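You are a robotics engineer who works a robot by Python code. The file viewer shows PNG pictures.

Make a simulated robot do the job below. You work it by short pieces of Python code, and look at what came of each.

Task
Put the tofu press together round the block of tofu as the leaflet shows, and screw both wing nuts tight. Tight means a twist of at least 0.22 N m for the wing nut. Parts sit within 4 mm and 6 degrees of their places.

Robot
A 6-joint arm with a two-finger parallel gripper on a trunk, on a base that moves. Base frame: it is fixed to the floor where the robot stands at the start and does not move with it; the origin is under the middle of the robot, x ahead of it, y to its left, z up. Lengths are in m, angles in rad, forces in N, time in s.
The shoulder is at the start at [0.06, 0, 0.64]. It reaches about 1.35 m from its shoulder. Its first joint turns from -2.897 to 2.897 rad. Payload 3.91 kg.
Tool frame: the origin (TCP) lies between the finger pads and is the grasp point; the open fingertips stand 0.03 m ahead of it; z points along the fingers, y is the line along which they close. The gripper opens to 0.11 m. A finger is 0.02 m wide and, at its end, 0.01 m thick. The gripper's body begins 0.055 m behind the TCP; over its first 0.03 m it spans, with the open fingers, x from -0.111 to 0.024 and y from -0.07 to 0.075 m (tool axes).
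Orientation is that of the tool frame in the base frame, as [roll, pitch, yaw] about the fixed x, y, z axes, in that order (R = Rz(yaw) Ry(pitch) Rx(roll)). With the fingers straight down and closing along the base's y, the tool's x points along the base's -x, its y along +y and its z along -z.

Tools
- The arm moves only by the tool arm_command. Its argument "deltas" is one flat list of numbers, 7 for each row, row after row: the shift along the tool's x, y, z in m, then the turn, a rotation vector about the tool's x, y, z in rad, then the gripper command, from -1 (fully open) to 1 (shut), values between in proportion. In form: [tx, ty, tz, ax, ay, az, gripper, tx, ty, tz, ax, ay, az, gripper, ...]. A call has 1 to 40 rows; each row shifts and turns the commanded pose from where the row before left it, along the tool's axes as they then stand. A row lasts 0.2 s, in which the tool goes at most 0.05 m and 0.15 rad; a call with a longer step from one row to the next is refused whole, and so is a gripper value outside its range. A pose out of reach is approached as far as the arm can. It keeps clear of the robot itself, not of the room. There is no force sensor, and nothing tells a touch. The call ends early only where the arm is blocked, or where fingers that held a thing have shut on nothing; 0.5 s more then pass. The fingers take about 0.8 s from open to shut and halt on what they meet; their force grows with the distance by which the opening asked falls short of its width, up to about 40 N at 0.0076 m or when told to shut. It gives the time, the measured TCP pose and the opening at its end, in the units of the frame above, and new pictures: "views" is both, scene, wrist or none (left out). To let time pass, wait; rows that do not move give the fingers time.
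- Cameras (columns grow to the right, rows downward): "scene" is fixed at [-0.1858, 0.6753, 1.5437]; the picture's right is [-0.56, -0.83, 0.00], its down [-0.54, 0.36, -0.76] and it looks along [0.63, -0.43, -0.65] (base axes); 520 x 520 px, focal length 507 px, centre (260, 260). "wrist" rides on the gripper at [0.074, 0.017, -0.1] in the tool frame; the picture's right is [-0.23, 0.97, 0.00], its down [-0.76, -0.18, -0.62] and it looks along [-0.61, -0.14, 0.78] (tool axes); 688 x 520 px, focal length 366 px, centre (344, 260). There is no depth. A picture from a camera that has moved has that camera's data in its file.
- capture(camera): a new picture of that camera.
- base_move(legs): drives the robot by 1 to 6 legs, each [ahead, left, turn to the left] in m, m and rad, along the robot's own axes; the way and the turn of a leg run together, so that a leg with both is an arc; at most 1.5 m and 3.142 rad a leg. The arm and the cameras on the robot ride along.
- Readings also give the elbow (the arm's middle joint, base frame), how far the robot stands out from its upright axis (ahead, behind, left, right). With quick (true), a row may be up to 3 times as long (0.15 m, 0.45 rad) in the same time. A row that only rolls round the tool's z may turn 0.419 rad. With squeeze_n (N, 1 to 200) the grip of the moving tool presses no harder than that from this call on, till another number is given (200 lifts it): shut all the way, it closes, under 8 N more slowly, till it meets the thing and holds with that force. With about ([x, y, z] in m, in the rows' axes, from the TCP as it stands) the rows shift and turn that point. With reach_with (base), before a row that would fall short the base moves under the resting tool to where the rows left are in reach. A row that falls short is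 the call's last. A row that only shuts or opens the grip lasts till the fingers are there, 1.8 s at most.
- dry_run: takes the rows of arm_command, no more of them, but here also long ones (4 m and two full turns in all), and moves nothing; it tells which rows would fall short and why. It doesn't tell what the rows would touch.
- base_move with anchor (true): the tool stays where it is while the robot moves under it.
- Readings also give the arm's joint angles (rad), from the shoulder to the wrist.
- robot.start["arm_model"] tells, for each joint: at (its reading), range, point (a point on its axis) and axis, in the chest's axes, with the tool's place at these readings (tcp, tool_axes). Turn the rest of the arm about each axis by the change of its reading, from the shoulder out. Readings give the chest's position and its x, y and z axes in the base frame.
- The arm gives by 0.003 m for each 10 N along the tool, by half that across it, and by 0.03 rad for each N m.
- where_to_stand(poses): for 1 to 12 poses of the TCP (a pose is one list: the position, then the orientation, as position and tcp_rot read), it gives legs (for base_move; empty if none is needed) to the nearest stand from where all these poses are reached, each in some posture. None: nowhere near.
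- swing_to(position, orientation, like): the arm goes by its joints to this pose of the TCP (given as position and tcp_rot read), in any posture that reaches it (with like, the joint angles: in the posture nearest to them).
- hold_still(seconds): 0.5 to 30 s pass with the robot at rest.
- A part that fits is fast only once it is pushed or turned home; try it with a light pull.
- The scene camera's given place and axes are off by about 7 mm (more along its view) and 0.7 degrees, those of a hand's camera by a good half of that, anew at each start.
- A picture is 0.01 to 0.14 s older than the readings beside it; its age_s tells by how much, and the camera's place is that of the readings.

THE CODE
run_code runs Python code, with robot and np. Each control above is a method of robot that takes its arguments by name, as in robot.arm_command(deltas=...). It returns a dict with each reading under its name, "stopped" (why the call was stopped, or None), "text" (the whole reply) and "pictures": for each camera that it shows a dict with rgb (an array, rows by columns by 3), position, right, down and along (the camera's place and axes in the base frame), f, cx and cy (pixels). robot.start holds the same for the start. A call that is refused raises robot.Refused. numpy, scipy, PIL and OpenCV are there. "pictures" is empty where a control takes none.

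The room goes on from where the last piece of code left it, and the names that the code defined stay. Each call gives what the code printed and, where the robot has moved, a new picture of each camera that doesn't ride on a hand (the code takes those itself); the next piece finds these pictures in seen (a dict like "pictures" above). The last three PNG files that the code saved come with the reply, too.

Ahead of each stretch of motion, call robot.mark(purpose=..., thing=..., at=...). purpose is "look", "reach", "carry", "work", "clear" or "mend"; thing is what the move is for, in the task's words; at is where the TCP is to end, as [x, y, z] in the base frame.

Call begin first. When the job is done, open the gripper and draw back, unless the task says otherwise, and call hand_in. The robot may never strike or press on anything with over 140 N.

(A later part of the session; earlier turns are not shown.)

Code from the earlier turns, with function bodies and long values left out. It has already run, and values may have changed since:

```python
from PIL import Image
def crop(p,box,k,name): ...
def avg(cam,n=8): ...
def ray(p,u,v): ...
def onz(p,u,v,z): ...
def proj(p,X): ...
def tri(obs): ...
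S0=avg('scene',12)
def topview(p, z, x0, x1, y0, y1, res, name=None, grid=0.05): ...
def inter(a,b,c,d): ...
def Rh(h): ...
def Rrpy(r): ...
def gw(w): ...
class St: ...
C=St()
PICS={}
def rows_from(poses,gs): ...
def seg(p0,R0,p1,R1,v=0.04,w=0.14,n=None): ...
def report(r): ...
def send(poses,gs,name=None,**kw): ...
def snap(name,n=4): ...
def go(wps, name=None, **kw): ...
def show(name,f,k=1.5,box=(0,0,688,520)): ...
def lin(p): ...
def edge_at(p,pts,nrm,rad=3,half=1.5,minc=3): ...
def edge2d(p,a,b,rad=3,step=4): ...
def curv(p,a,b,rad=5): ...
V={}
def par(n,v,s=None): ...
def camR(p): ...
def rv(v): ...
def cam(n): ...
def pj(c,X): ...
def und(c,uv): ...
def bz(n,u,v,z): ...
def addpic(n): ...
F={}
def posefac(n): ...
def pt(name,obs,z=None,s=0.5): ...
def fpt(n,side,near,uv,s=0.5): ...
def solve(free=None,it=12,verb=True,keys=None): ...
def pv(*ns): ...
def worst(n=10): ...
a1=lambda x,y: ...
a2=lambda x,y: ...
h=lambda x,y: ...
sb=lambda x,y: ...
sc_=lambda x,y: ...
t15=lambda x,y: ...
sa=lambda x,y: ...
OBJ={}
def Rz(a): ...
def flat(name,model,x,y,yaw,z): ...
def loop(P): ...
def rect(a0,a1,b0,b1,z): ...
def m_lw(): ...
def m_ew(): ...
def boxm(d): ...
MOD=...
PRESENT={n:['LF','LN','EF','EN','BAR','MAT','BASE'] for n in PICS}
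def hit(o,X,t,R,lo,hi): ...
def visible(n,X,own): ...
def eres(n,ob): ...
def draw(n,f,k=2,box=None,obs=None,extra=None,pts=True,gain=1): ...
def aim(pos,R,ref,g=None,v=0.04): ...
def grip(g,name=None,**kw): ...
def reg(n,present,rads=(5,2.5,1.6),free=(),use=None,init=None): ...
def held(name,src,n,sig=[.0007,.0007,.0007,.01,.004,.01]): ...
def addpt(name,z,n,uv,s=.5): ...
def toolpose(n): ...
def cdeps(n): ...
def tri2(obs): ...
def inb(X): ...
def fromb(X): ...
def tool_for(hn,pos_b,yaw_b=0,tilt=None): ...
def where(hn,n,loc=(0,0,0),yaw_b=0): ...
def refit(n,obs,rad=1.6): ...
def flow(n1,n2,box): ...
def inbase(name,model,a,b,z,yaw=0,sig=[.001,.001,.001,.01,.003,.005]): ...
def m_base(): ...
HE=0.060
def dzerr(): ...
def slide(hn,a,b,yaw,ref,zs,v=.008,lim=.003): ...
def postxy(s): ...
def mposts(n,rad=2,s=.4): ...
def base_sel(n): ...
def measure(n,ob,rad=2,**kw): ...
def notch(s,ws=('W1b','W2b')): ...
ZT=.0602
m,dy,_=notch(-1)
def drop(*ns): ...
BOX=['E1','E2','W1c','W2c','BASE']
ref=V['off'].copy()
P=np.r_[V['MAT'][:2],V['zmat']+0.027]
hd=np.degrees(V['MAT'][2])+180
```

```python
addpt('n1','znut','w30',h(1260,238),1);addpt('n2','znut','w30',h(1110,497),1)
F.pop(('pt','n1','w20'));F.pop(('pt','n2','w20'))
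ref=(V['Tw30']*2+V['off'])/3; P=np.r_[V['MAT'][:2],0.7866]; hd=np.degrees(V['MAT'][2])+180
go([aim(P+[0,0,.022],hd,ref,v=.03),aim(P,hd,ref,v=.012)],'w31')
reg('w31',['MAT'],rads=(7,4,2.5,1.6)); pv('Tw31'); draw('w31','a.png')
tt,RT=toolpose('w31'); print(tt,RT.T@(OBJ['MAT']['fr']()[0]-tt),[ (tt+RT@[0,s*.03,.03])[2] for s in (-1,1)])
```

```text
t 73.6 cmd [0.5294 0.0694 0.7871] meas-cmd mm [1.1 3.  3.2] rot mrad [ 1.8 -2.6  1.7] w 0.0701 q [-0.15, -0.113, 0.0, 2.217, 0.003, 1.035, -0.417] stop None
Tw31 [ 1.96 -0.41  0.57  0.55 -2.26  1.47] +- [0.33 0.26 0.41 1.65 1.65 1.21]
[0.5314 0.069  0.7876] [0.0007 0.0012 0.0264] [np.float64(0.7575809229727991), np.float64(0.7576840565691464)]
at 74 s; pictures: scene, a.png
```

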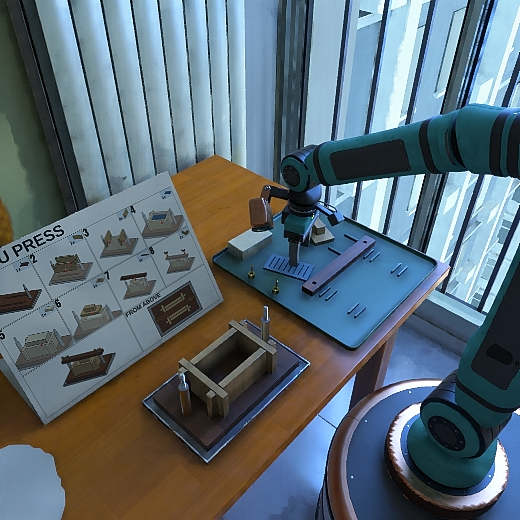

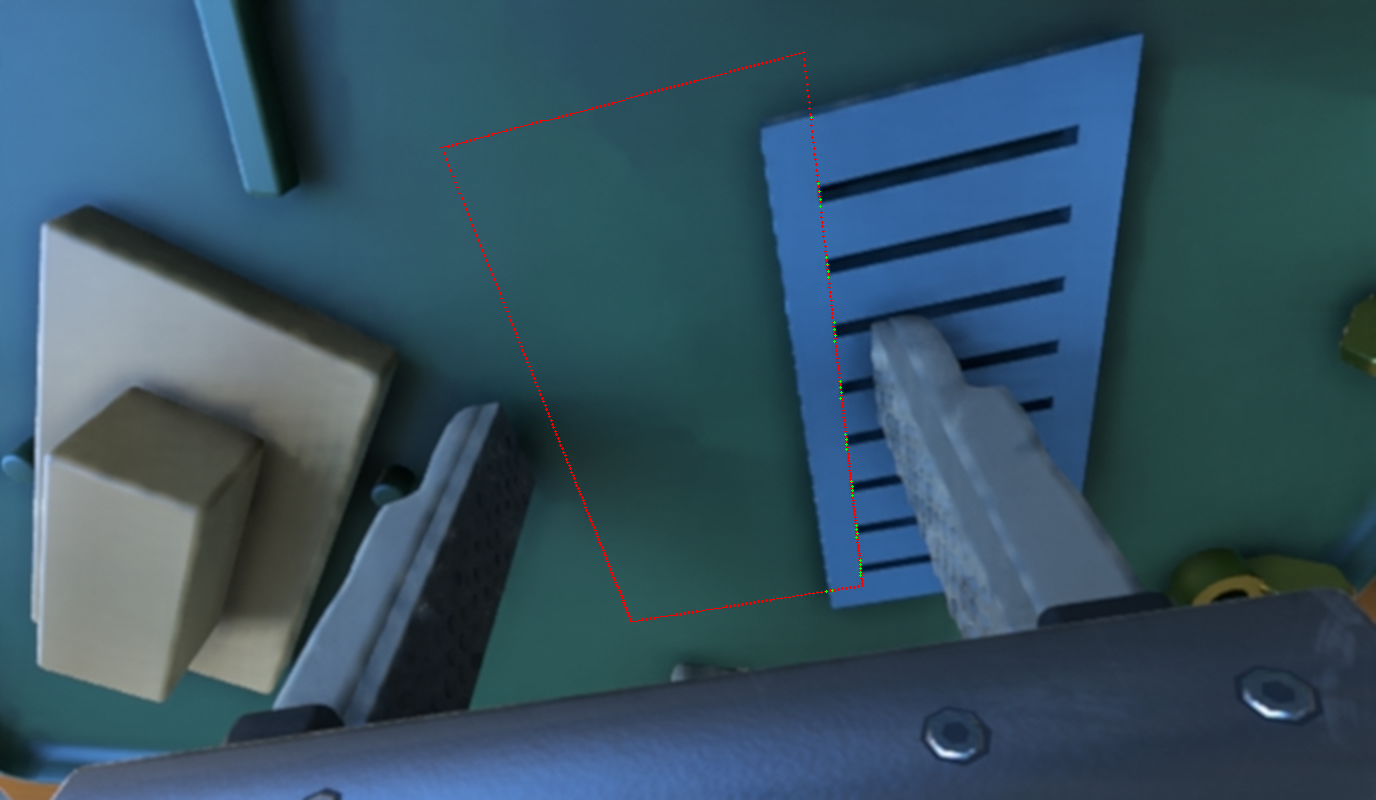

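```python
drop('w31'); posefac('w31'); V['Tw31'][:]=[.001,.0005,.0035,0,-.002,0]
cs=[bz('w31',*h(*uv),V['zmat'][0]) for uv in [(761,129),(1143,34),(832,609)]]; print(cs)
ctr=(cs[1]+cs[2])/2; d=cs[2]-cs[0]; flat('MAT2','mat',ctr[0],ctr[1],np.degrees(np.arctan2(d[1],d[0])),'zmat')
PICS['s31']=avg('scene',4); PRESENT['s31']=BOX+['MAT2','BAR']; PRESENT['w31']=['MAT2']
for rad in (3,1.6):
    measure('w31','MAT2',rad); solve(['MAT2','Tw31'],verb=False)
pv('MAT','MAT2','Tw31'); draw('s31','a.png',4,(130,200,440,470))
dd=np.abs(PICS['s31']['rgb'].astype(int)-S0['rgb']).sum(2); Image.fromarray(np.clip(dd*2,0,255).astype(np.uint8)).resize((1040,1040)).save('b.png')
```

```text
[array([0.4804, 0.064 , 0.7613]), array([0.4509, 0.1108, 0.7613]), array([0.5716, 0.1212, 0.7613])]
MAT [530.13  69.71 564.18] +- [0.26 0.26 0.98]
MAT2 [510.98 117.08 562.96] +- [0.58 0.58 2.04]
Tw31 [ 0.99  1.76  3.    2.14 -1.55  0.66] +- [0.57 0.57 0.14 1.58 1.24 1.66]
at 74 s; pictures: a.png, b.png
```

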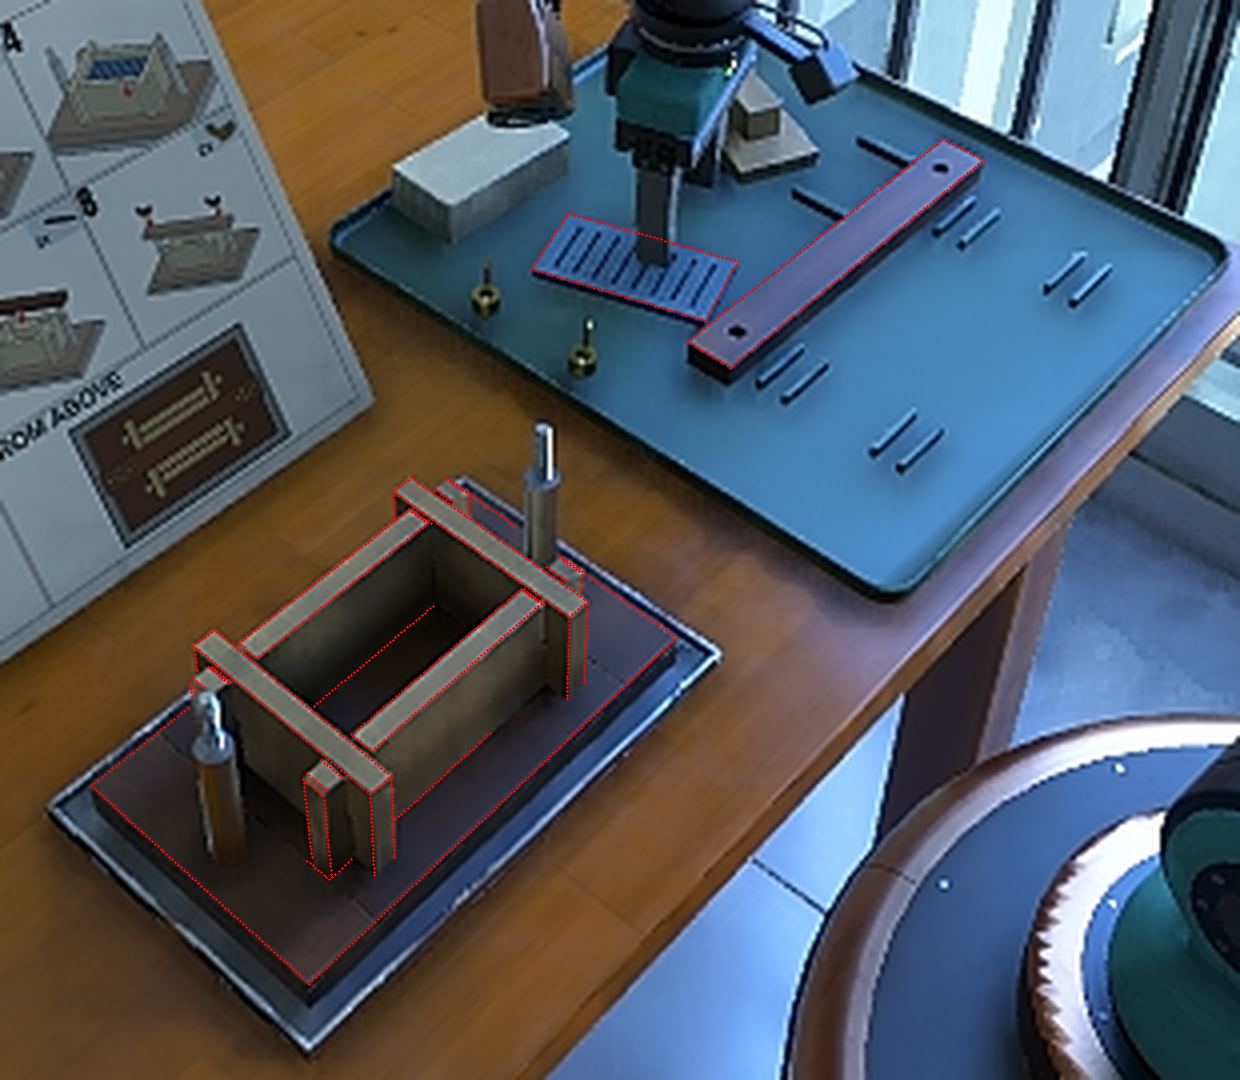

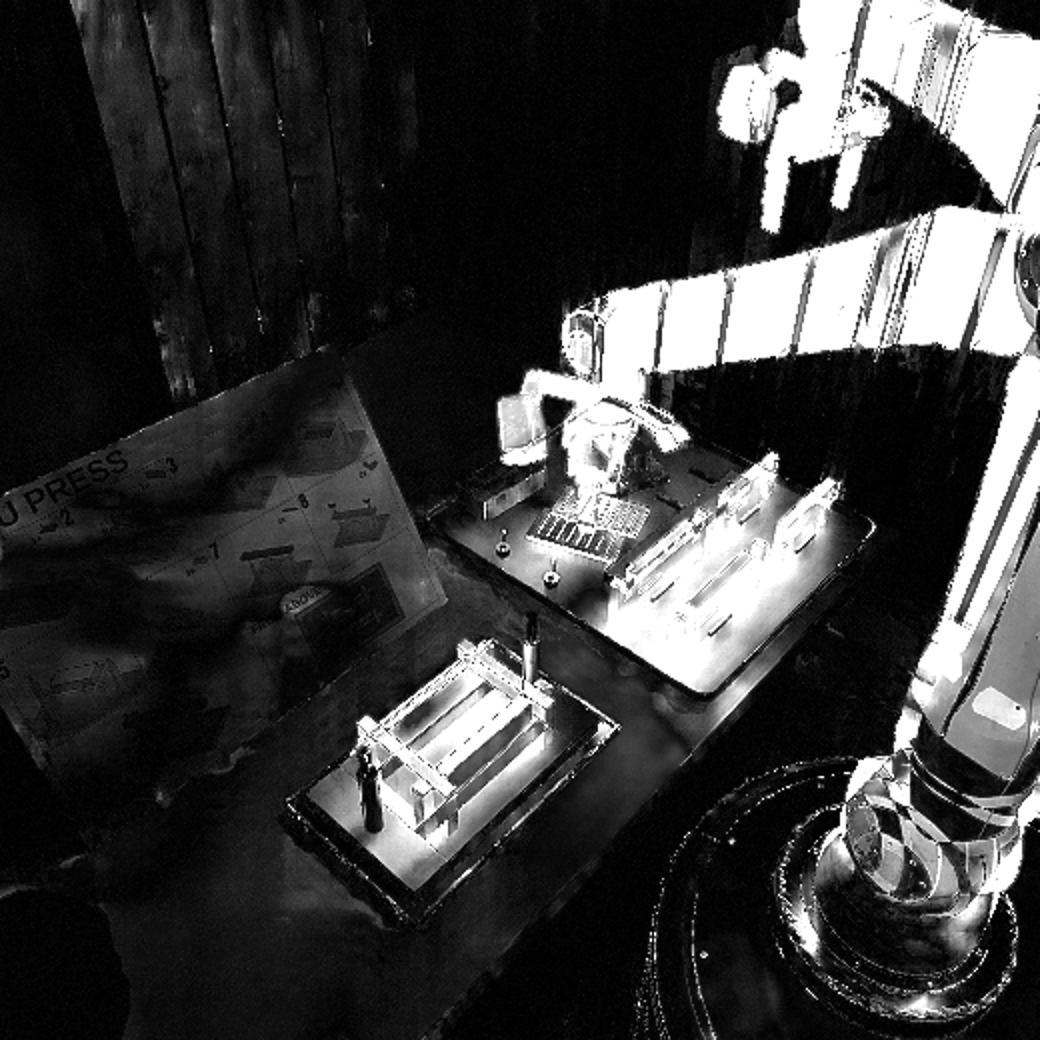

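```python
ref=(V['Tw30']*2+V['off'])/3; ref[1]=.001; ref[5]=0; P=np.r_[V['MAT2'][:2],0.7856]; hd=np.degrees(V['MAT2'][2])+180
robot.mark(purpose='mend',thing='drain mat',at=list(map(float,P)))
go([(C.p+[0,0,.012],None,None,.012),aim(P+[.009,-.022,.024],hd,ref,v=.03),aim(P+[0,0,.02],hd,ref,v=.03),aim(P,hd,ref,v=.008)],'w32')
reg('w32',['MAT2','BAR'],rads=(7,4,2.5,1.6)); pv('Tw32'); draw('w32','a.png')
tt,RT=toolpose('w32'); print(tt,RT.T@(OBJ['MAT2']['fr']()[0]-tt),[ (tt+RT@[0,s*.03,.029])[2] for s in (-1,1)])
```

```text
t 75.3 cmd [0.5103 0.1161 0.7861] meas-cmd mm [0.9 2.1 3.1] rot mrad [ 3.5 -1.6  2.6] w 0.07 q [-0.253, -0.129, 0.0, 2.232, 0.007, 1.035, -0.316] stop None
Tw32 [ 0.73  0.51  3.65  3.6  -1.85 -5.63] +- [0.05 0.07 0.16 1.61 1.62 1.09]
[0.511  0.1166 0.7897] [-0.0001  0.0003  0.0284] [np.float64(0.760578765117896), np.float64(0.7608510892699922)]
at 75 s; pictures: scene, a.png
```

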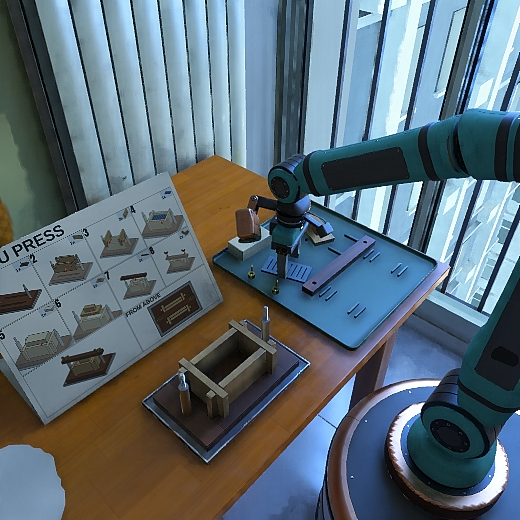

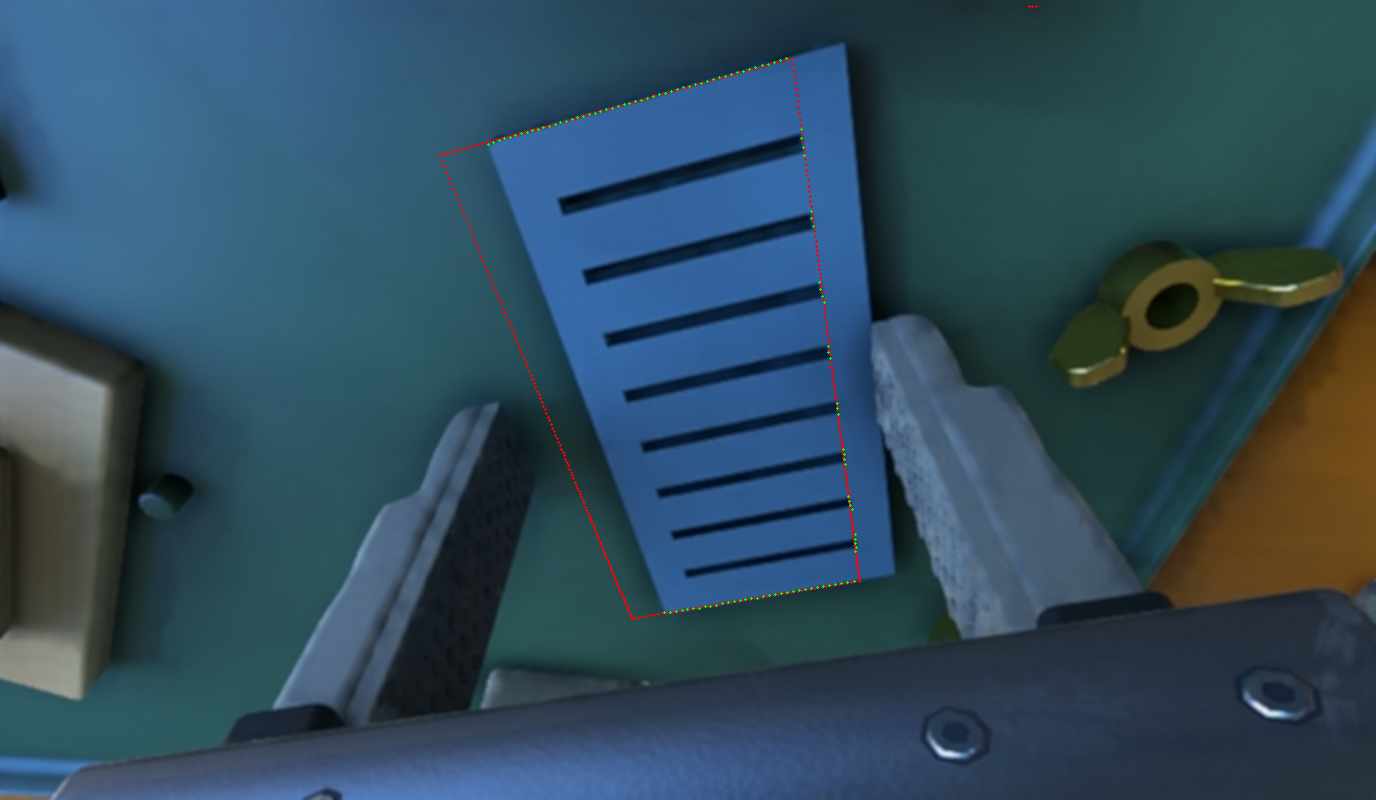

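```python
drop('w32'); posefac('w32'); V['Tw32'][:]=[.001,.0015,.0033,0,-.002,0]
cs=[bz('w32',*h(*uv),V['zmat'][0]) for uv in [(488,143),(845,43),(666,613)]]
ctr=(cs[1]+cs[2])/2; d=cs[2]-cs[0]; flat('MAT3','mat',ctr[0],ctr[1],np.degrees(np.arctan2(d[1],d[0])),'zmat'); PRESENT['w32']=['MAT3']
for rad in (3,1.6):
    measure('w32','MAT3',rad); solve(['MAT3','Tw32'],verb=False)
pv('MAT3','Tw32')
ref=np.array([.0009,.0012,-.0004,0,-.0015,0]); P=np.r_[V['MAT3'][:2],0.7856]; hd=np.degrees(V['MAT3'][2])+180
robot.mark(purpose='mend',thing='drain mat',at=list(map(float,P)))
go([(C.p+[0,0,.009],None,None,.012),aim(P+[0,0,.011],hd,ref,gw(.076),v=.03)],'w33')
reg('w33',['MAT3'],rads=(5,2.5,1.6)); pv('Tw33'); eres('w33','MAT3'); draw('w33','a.png')
```

```text
MAT3 [506.87 124.61 577.6 ] +- [0.58 0.58 1.93]
Tw32 [ 0.97  1.29  3.85  2.38 -0.98  2.21] +- [0.57 0.57 0.11 1.49 1.44 1.66]
t 76.9 cmd [0.506  0.1234 0.797 ] meas-cmd mm [0.6 2.3 0.8] rot mrad [-3.8 -0.4  1. ] w 0.0756 q [-0.276, -0.14, 0.0, 2.227, -0.003, 1.054, -0.3] stop None
Tw33 [ 0.56  1.15  0.28 -4.16 -0.22 -0.42] +- [0.06 0.07 0.12 1.49 1.48 0.92]
w33 MAT3 {0: (81, -0.11, 0.06), 1: (37, 0.08, 0.05), 2: (85, -0.07, 0.07), 3: (57, 0.03, 0.1)}
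at 77 s; pictures: scene, a.png
```

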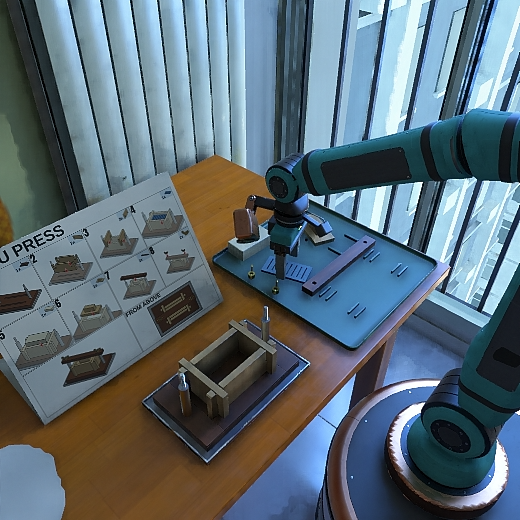

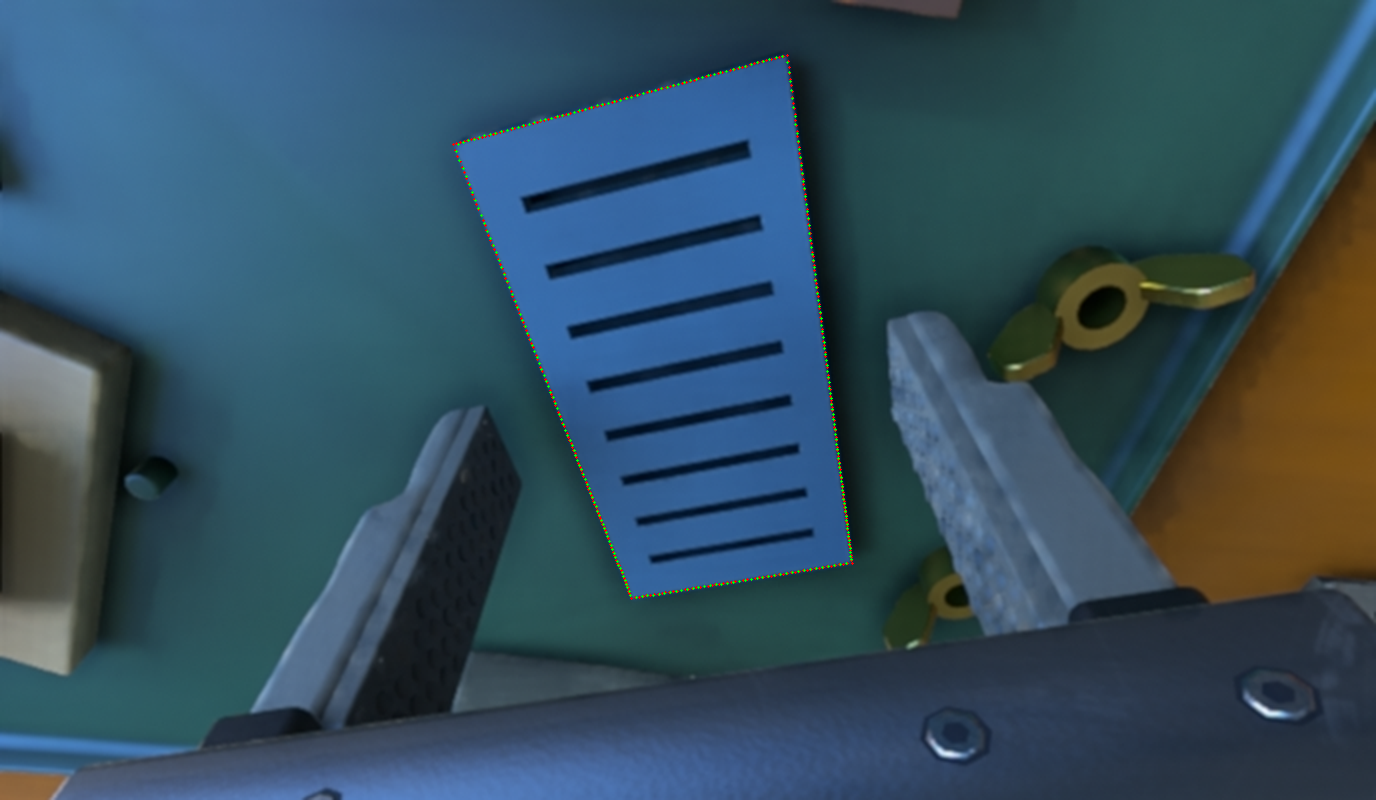

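```python
tt,RT=toolpose('w33'); print(RT.T@(bz('w33',*h(1005,378),.777)-tt))
robot.mark(purpose='reach',thing='drain mat',at=list(map(float,P)))
go([aim(P,hd,'w33',gw(.066),v=.006)],'w34')
reg('w34',['MAT3'],rads=(5,2.5,1.6)); pv('Tw34'); eres('w34','MAT3')
tt,RT=toolpose('w34'); rel=RT.T@(OBJ['MAT3']['fr']()[0]-tt); print(tt,rel)
if rel[2]<.0256 and abs(rel[1])<.002:
    grip(1,'w35',squeeze_n=20); show('w35','a.png',2,(0,0,688,400))
else: draw('w34','a.png')
```

```text
[-0.0012  0.0568  0.0201]
t 77.8 cmd [0.5063 0.1235 0.7853] meas-cmd mm [-1.2  1.  -0.9] rot mrad [-0.1 -3.5 -0.4] w 0.0674 q [-0.272, -0.133, 0.0, 2.244, 0.003, 1.023, -0.307] stop None
Tw34 [-0.58  0.33  0.02 -1.47 -1.63 -1.04] +- [0.05 0.05 0.11 1.45 1.44 0.88]
w34 MAT3 {0: (84, -0.13, 0.14), 1: (38, 0.07, 0.05), 2: (88, -0.05, 0.08), 3: (62, -0.01, 0.08)}
[0.5057 0.1238 0.7853] [-0.0013  0.      0.0241]
t 78.8 cmd [0.5063 0.1235 0.7853] meas-cmd mm [-0.9  1.3 -1. ] rot mrad [-1.2 -1.9 -0.4] w 0.0543 q [-0.272, -0.131, 0.0, 2.243, 0.003, 1.025, -0.305] stop None
at 79 s; pictures: scene, a.png
```

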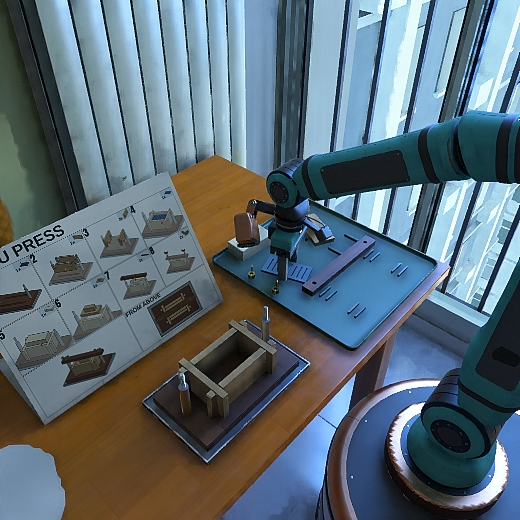

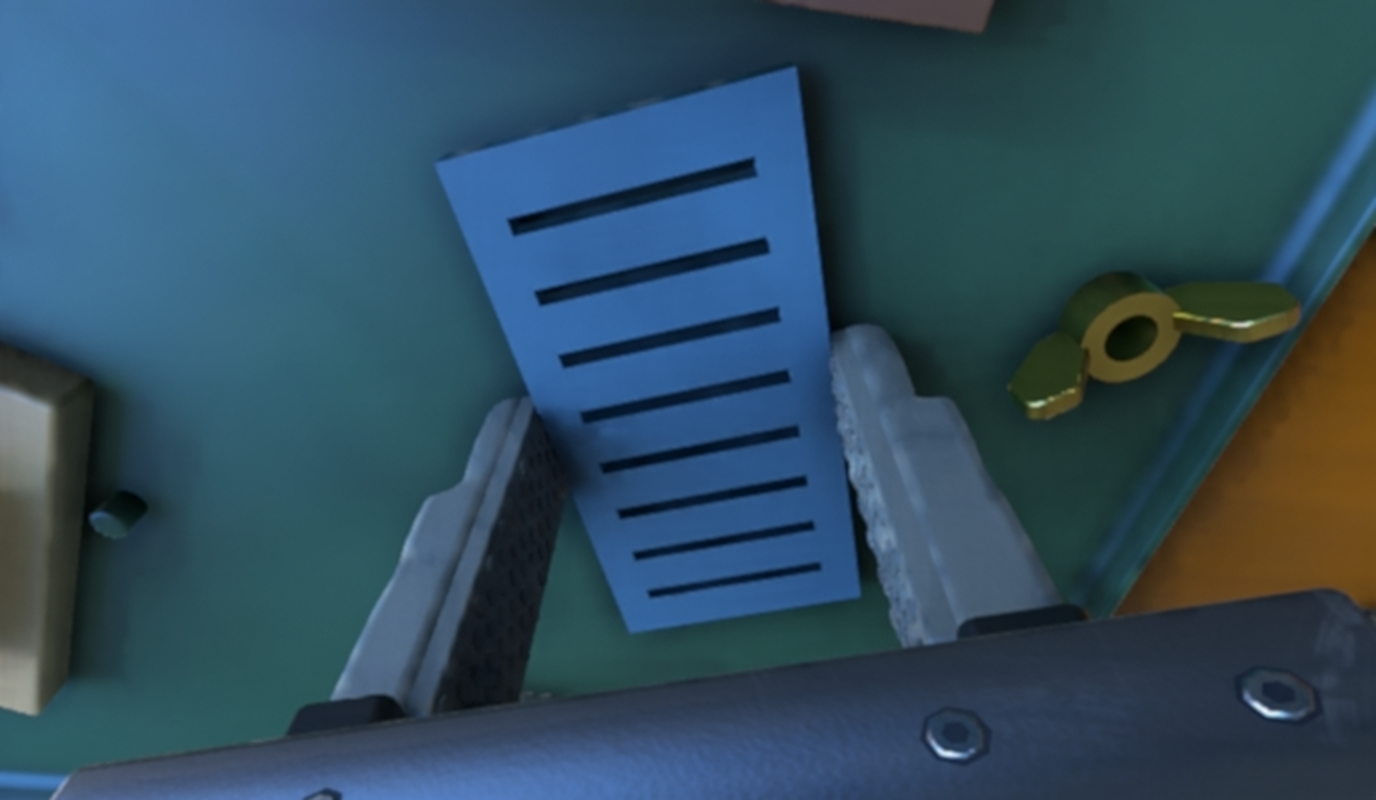

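```python
held('hM','MAT3','w34',sig=[.0007,.001,.0005,.01,.01,.01])
def boxc(ws=('W1c','W2c'),es=('E1','E2')): return (V[es[0]][0]+V[es[1]][0])/2,(V[ws[0]][1]+V[ws[1]][1])/2,np.degrees((V[ws[0]][5]+V[ws[1]][5])/2)
a_,b_,y_=boxc(); print(a_,b_,y_)
robot.mark(purpose='carry',thing='drain mat',at=list(map(float,fromb((a_,b_,.09)))))
ref=(V['Tw8']+V['Tw15']+V['Tw17'])/3
go([(C.p+[0,0,.015],None,None,.015),(C.p+[-.003,.005,.05],),((0.455,0.20,0.915),240),aim(*tool_for('hM',(-.06,-.02,.14),y_),ref),aim(*tool_for('hM',(a_,b_,.122),y_),ref,v=.035),aim(*tool_for('hM',(a_,b_,ZT+.005+.008),y_),ref,v=.02)],'w36')
reg('w36',['hM']+BOX,free=['hM'],rads=(5,3,2,1.6)); pv('Tw36','hM'); where('hM','w36'); draw('w36','a.png')
```

```text
-0.0016128732799152896 4.627868247272793e-06 -0.23571233740579114
t 82.8 cmd [0.3116 0.3969 0.8744] meas-cmd mm [ 1.6  1.5 -0.2] rot mrad [ 0.9  0.4 -4.6] w 0.0543 q [-1.005, -0.175, 0.0, 2.11, 0.005, 1.203, -0.799] stop None
Tw36 [ 0.86  1.58 -0.18 -0.41  5.59 -4.16] +- [0.05 0.03 0.05 0.63 0.84 0.3 ]
hM [ 1.33  0.14 -0.22 -3.12 -9.38 -0.02] +- [0.07 0.04 0.14 4.67 2.37 1.14]
hM in base mm [-2.67  0.23 74.18] rot mrad [  8.5 -12.7  -8.5]
at 83 s; pictures: scene, a.png
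```

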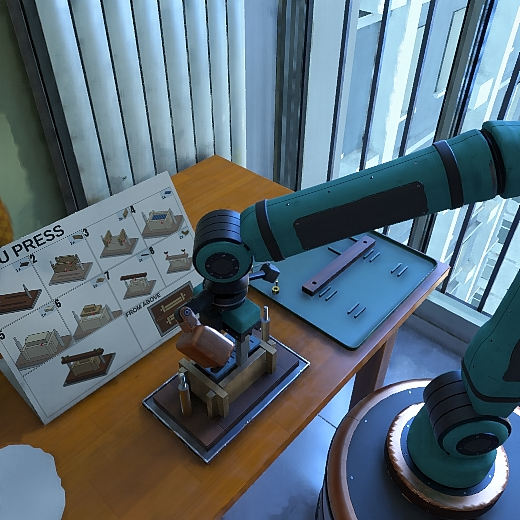

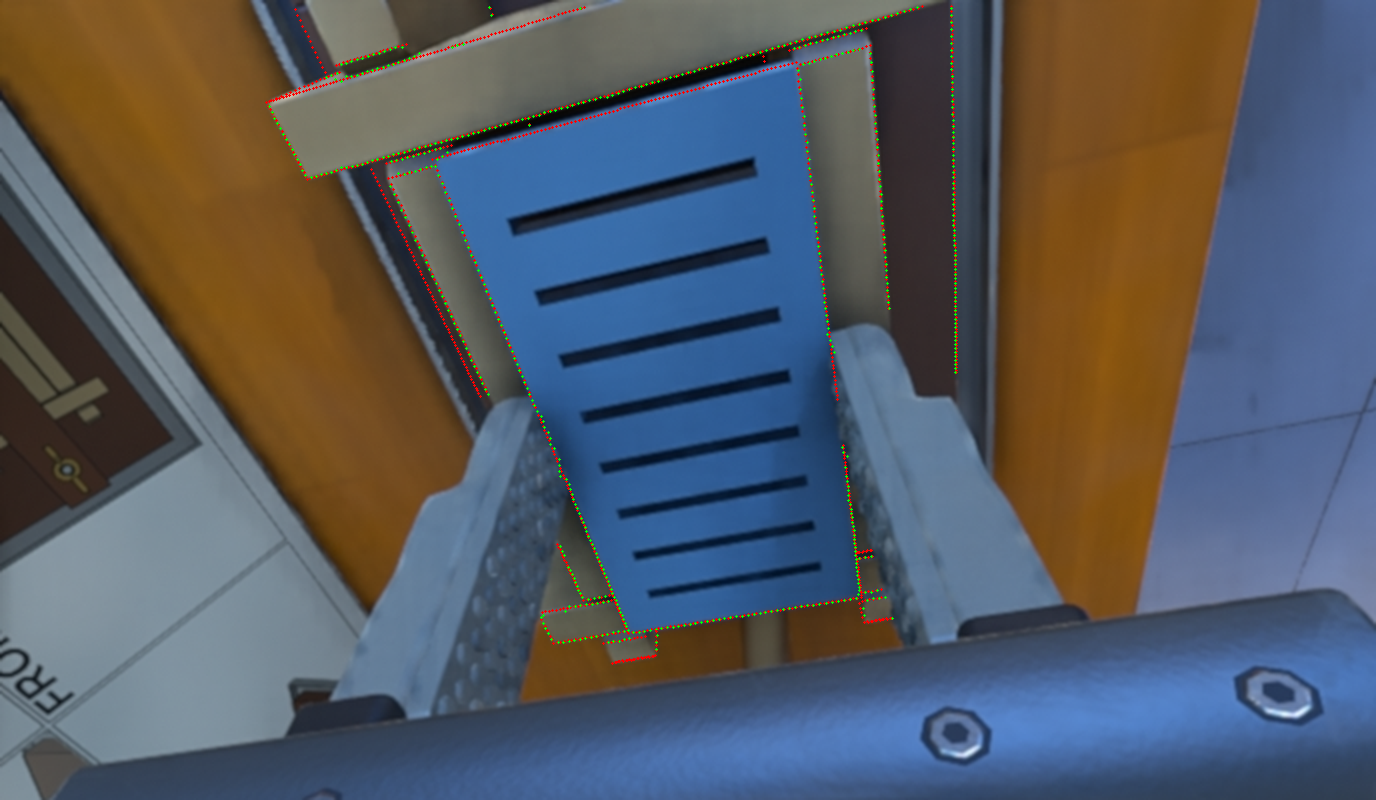

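```python
print(flow('w35','w36',(260,70,380,300)))
F.pop(('e','w36','hM')); V['hM'][:]=0
reg('w35',['hM'],free=['hM'],rads=(2,1.6)); solve(); pv('hM','Tw36','E1','E2','W1c','W2c'); where('hM','w36'); a_,b_,y_=boxc(); print(a_,b_,y_)
go([aim(*tool_for('hM',(a_,b_,ZT+.0049+.0012),y_),'w36',v=.004)],'w37')
reg('w37',['hM']+BOX,use=BOX,rads=(4,2,1.6),init=V['Tw36'].copy()); pv('Tw37'); where('hM','w37'); draw('w37','a.png',3,(110,0,500,350)); draw('w37','b.png',3,(110,0,500,350),obs=[])
```

```text
[ 0.92 -0.32]
cost 2961.8 n 17818
hM [ 0.42  0.13  0.09 -0.07  1.53  0.11] +- [0.34 0.08 0.29 4.85 4.2  1.41]
Tw36 [ 0.75  1.66 -0.08 -0.01  4.15 -4.3 ] +- [0.25 0.25 0.25 1.05 1.1  0.69]
E1 [ 59.45   0.28  59.82  -5.57 -14.91  -9.72] +- [0.12 0.14 0.16 2.77 4.22 1.71]
E2 [-62.77   0.54  59.98  -0.5    0.68  -2.41] +- [0.11 0.24 0.31 4.56 2.6  0.99]
W1c [ -1.29 -34.93  60.12  -3.97   0.26  -4.48] +- [0.09 0.09 0.09 5.82 0.86 0.94]
W2c [-1.29 35.18 60.28  0.69  0.49  0.01] +- [0.1  0.08 0.08 3.14 0.89 0.95]
hM in base mm [-1.8   0.35 73.91] rot mrad [ 4.  -1.8 -8.6]
-0.0016601694953367677 0.00012191392612426882 -0.12808122228246446
t 83.7 cmd [0.3117 0.3971 0.8668] meas-cmd mm [ 0.6  1.5 -1.2] rot mrad [-5.3 -0.3 -4. ] w 0.0543 q [-1.009, -0.169, 0.0, 2.121, -0.003, 1.189, -0.803] stop None
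Tw37 [ 1.06  1.61 -0.18 -5.41  2.52 -1.71] +- [0.04 0.02 0.05 0.61 0.8  0.29]
hM in base mm [-1.91 -0.17 66.19] rot mrad [-0.3  5.6  0.4]
at 84 s; pictures: scene, a.png, b.png
```

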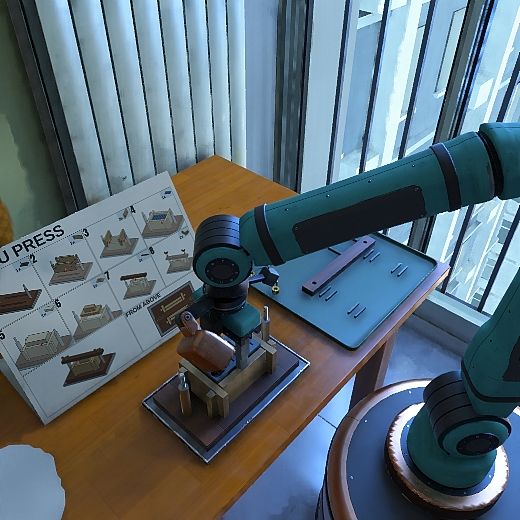

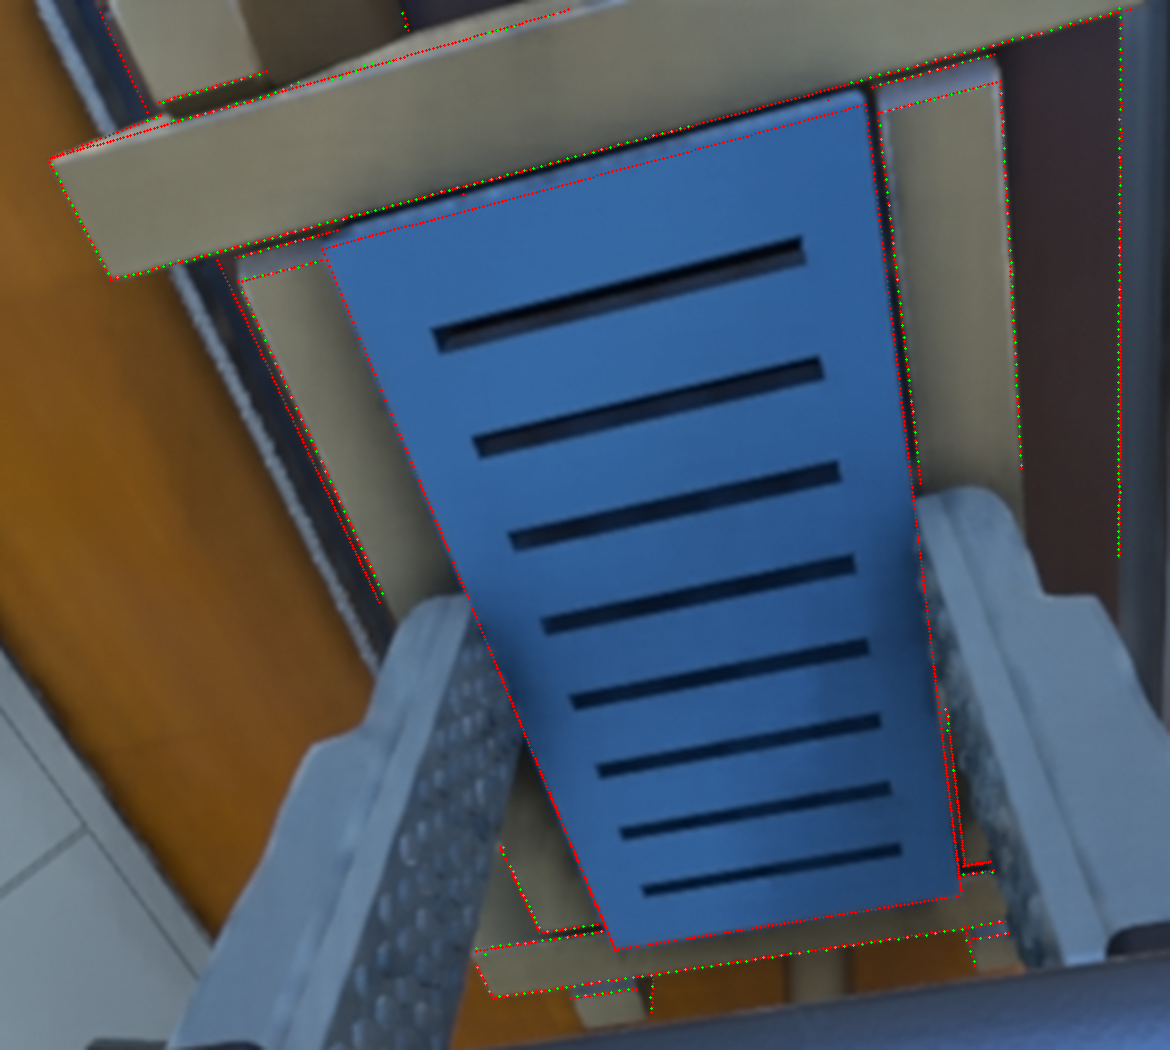

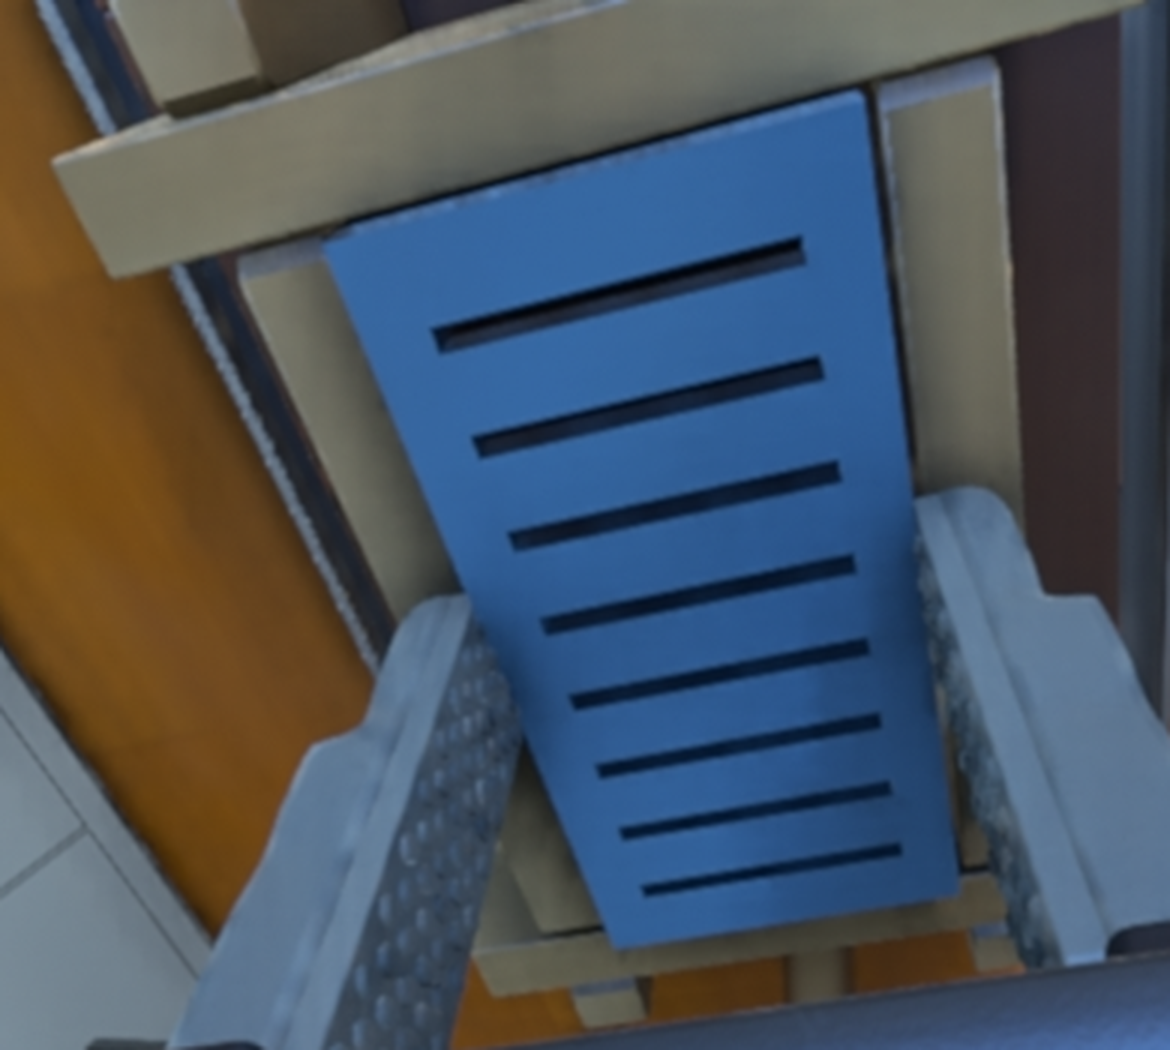

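```python
robot.mark(purpose='clear',thing='drain mat',at=list(map(float,C.p+[0,0,.05])))
grip(gw(.072),'w38'); show('w38','a.png',2,(0,0,688,400))
```

```text
t 84.3 cmd [0.3117 0.3971 0.8668] meas-cmd mm [ 0.9  1.2 -1.6] rot mrad [-0.9 -5.4 -4. ] w 0.0723 q [-1.007, -0.173, 0.0, 2.124, -0.003, 1.182, -0.803] stop None
at 84 s; pictures: scene, a.png
```

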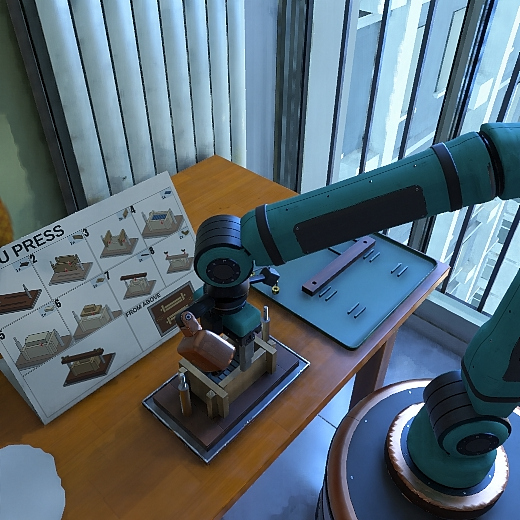

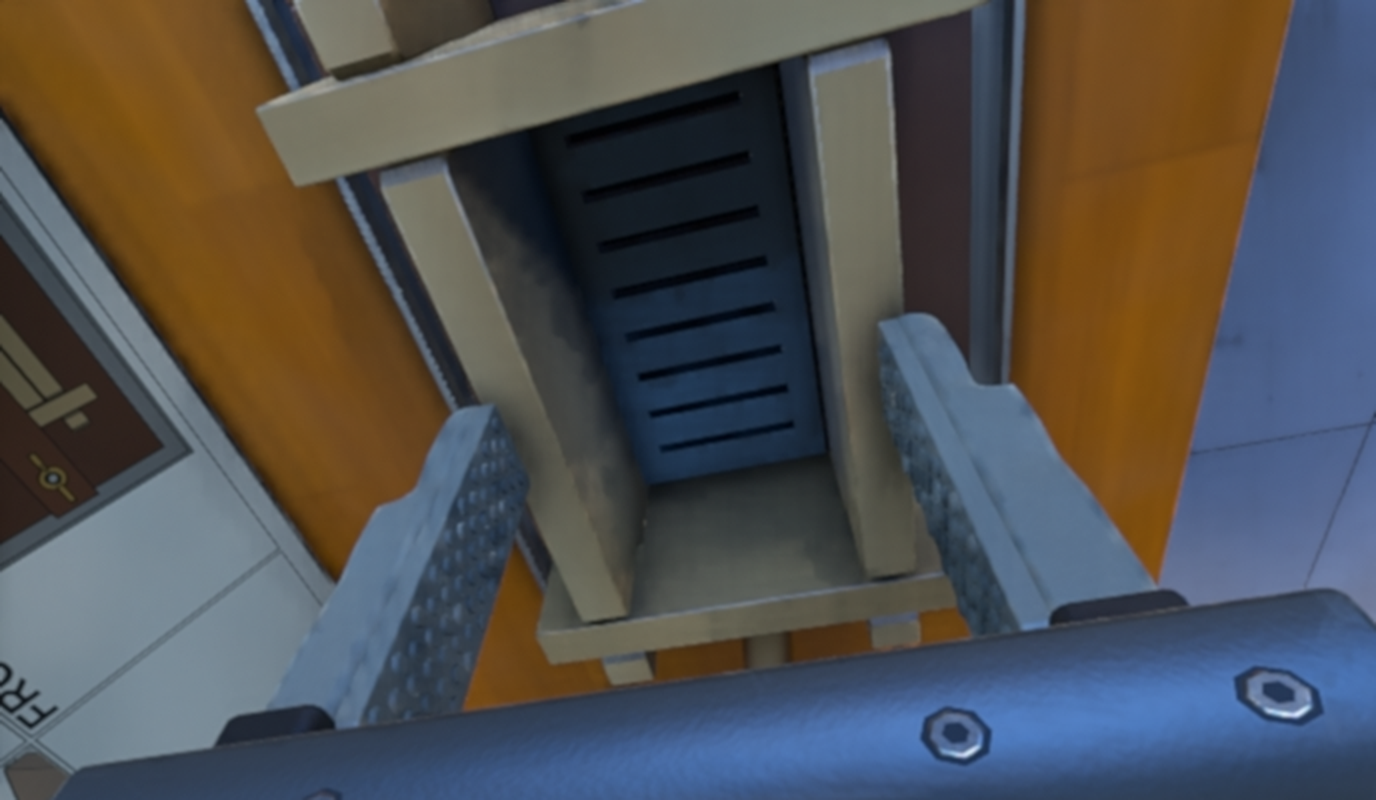

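```python
reg('w38',BOX,rads=(4,2,1.6),init=V['Tw37'].copy())
zt=OBJ['hM']['fr']('w37')[0][2]
sl=[inb(bz('w37',110+u/3,v/3,zt)) for u,v in [(436,340),(803,250),(644,891),(901,850)]]; print(np.array(sl)*1e3)
print(np.array([inb(bz('w38',*h(u,v),V['zb'][0]+.005)) for u,v in [(567,141),(740,95),(660,449),(794,425)]])*1e3)
for a,b in [((103,335),(224,586)),((350,197),(88,408)),((463,268),(208,393)),((220,412),(325,572))]: print(tri2(dict(s0=sc_(*a),w3=h(*b))))
print('lid')
for o in [dict(w30=h(191,192),w25=h(1238,134),w18=h(322,466)),dict(w30=h(436,308),w3=h(327,157)),dict(w30=h(146,520),w2=t15(232,261)),dict(w30=h(333,588),w2=t15(273,333)),
          dict(w30=h(194,361),w18=h(184,560)),dict(w30=h(305,405),w18=h(203,624)),dict(w30=h(166,541),w1=a1(157,853)),dict(w30=h(261,575),s0=sc_(728,125))]: print(tri2(o))
print('leaflet',tri2(dict(s0=(223,301),w12=h(214,79),w7=h(340,178))), tri2(dict(s0=(45,425),w20=h(1343,427))))
print(tri2(dict(s0=(664/4,160+508/4),w12=h(156,499),w7=h(289,524))))
```

```text
[[-44.503  -20.1453  66.1911]
 [-44.4082  19.6264  66.1911]
 [ 39.7198 -19.8048  66.1911]
 [ 39.9427  19.6219  66.1911]]
[[-44.6267 -20.0837   5.    ]
 [-44.73    19.4716   5.    ]
 [ 39.9494 -20.5154   5.    ]
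 [ 40.4605  19.211    5.    ]]
(array([0.6407, 0.2037, 0.7865]), [array([-0.1, -0.2]), array([ 0.5, -0.3])])
(array([0.6564, 0.1043, 0.7867]), [array([-0., -0.]), array([ 0.1, -0. ])])
(array([0.6047, 0.097 , 0.788 ]), [array([0.2, 0.3]), array([-1.1,  0.5])])
(array([0.5891, 0.1944, 0.7869]), [array([0.2, 0.3]), array([-0.7,  0.4])])
lid
(array([ 0.5289, -0.0374,  0.7654]), [array([ 2.3, -3.2]), array([3.6, 1.3]), array([ 0.9, -0.5])])
(array([0.5394, 0.0156, 0.7666]), [array([-0. ,  0.1]), array([ 0.1, -0. ])])
(array([ 0.6325, -0.057 ,  0.7681]), [array([0. , 0.3]), array([ 0.1, -0.2])])
(array([ 0.6441, -0.0045,  0.767 ]), [array([0. , 0.1]), array([ 0., -0.])])
(array([ 0.5556, -0.0269,  0.791 ]), [array([ 0.2, -0.6]), array([-0.6,  0.2])])
(array([ 0.5598, -0.0045,  0.7906]), [array([-0.1,  0.3]), array([ 0.3, -0.1])])
(array([ 0.6138, -0.0384,  0.7903]), [array([-0.1, -0.6]), array([-0. ,  0.3])])
(array([ 0.6199, -0.0157,  0.7889]), [array([ 0.3, -0.6]), array([-0. , -0.1])])
leaflet (array([0.5052, 0.2992, 0.7537]), [array([ 0., -0.]), array([0.5, 0.1]), array([-0.3, -0. ])]) (array([0.4145, 0.7085, 0.7571]), [array([-0.1, -0.1]), array([-0. , -0.2])])
(array([0.5267, 0.4146, 0.8396]), [array([-0.,  0.]), array([-0.3, -0.3]), array([0.2, 0.2])])
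at 84 s; pictures: none, as the robot has not moved
```

```python
drop('w37','w31','w32','w33','w34','w35')
par('dTofu',[.05,.026,.0315],.002); MOD['tofu']=(boxm('dTofu'),['dTofu']); par('ztofu',.787); flat('TOFU','tofu',.6227,.150,99,'ztofu')
ref=V['off'].copy(); P=np.r_[V['TOFU'][:2],.807]
robot.mark(purpose='reach',thing='block of tofu',at=list(map(float,P)))
go([(C.p+[0.003,0,.035],None,gw(.08)),((0.34,0.375,0.93),),((0.52,0.17,0.92),281,None,.045),aim(P+[-.012,0,.06],279,ref),aim(P+[0,0,.026],279,ref,v=.02)],'w39')
reg('w39',['TOFU'],rads=()); draw('w39','a.png'); draw('w3','b.png',4,(20,160,200,310),obs=['TOFU'])
```

```text
t 87.9 cmd [0.622  0.1486 0.8328] meas-cmd mm [ 0.3  1.  -1.1] rot mrad [-3.1 -2.8  0.7] w 0.08 q [-0.26, 0.03, 0.0, 1.983, -0.002, 1.124, -1.468] stop None
at 88 s; pictures: scene, a.png, b.png
```

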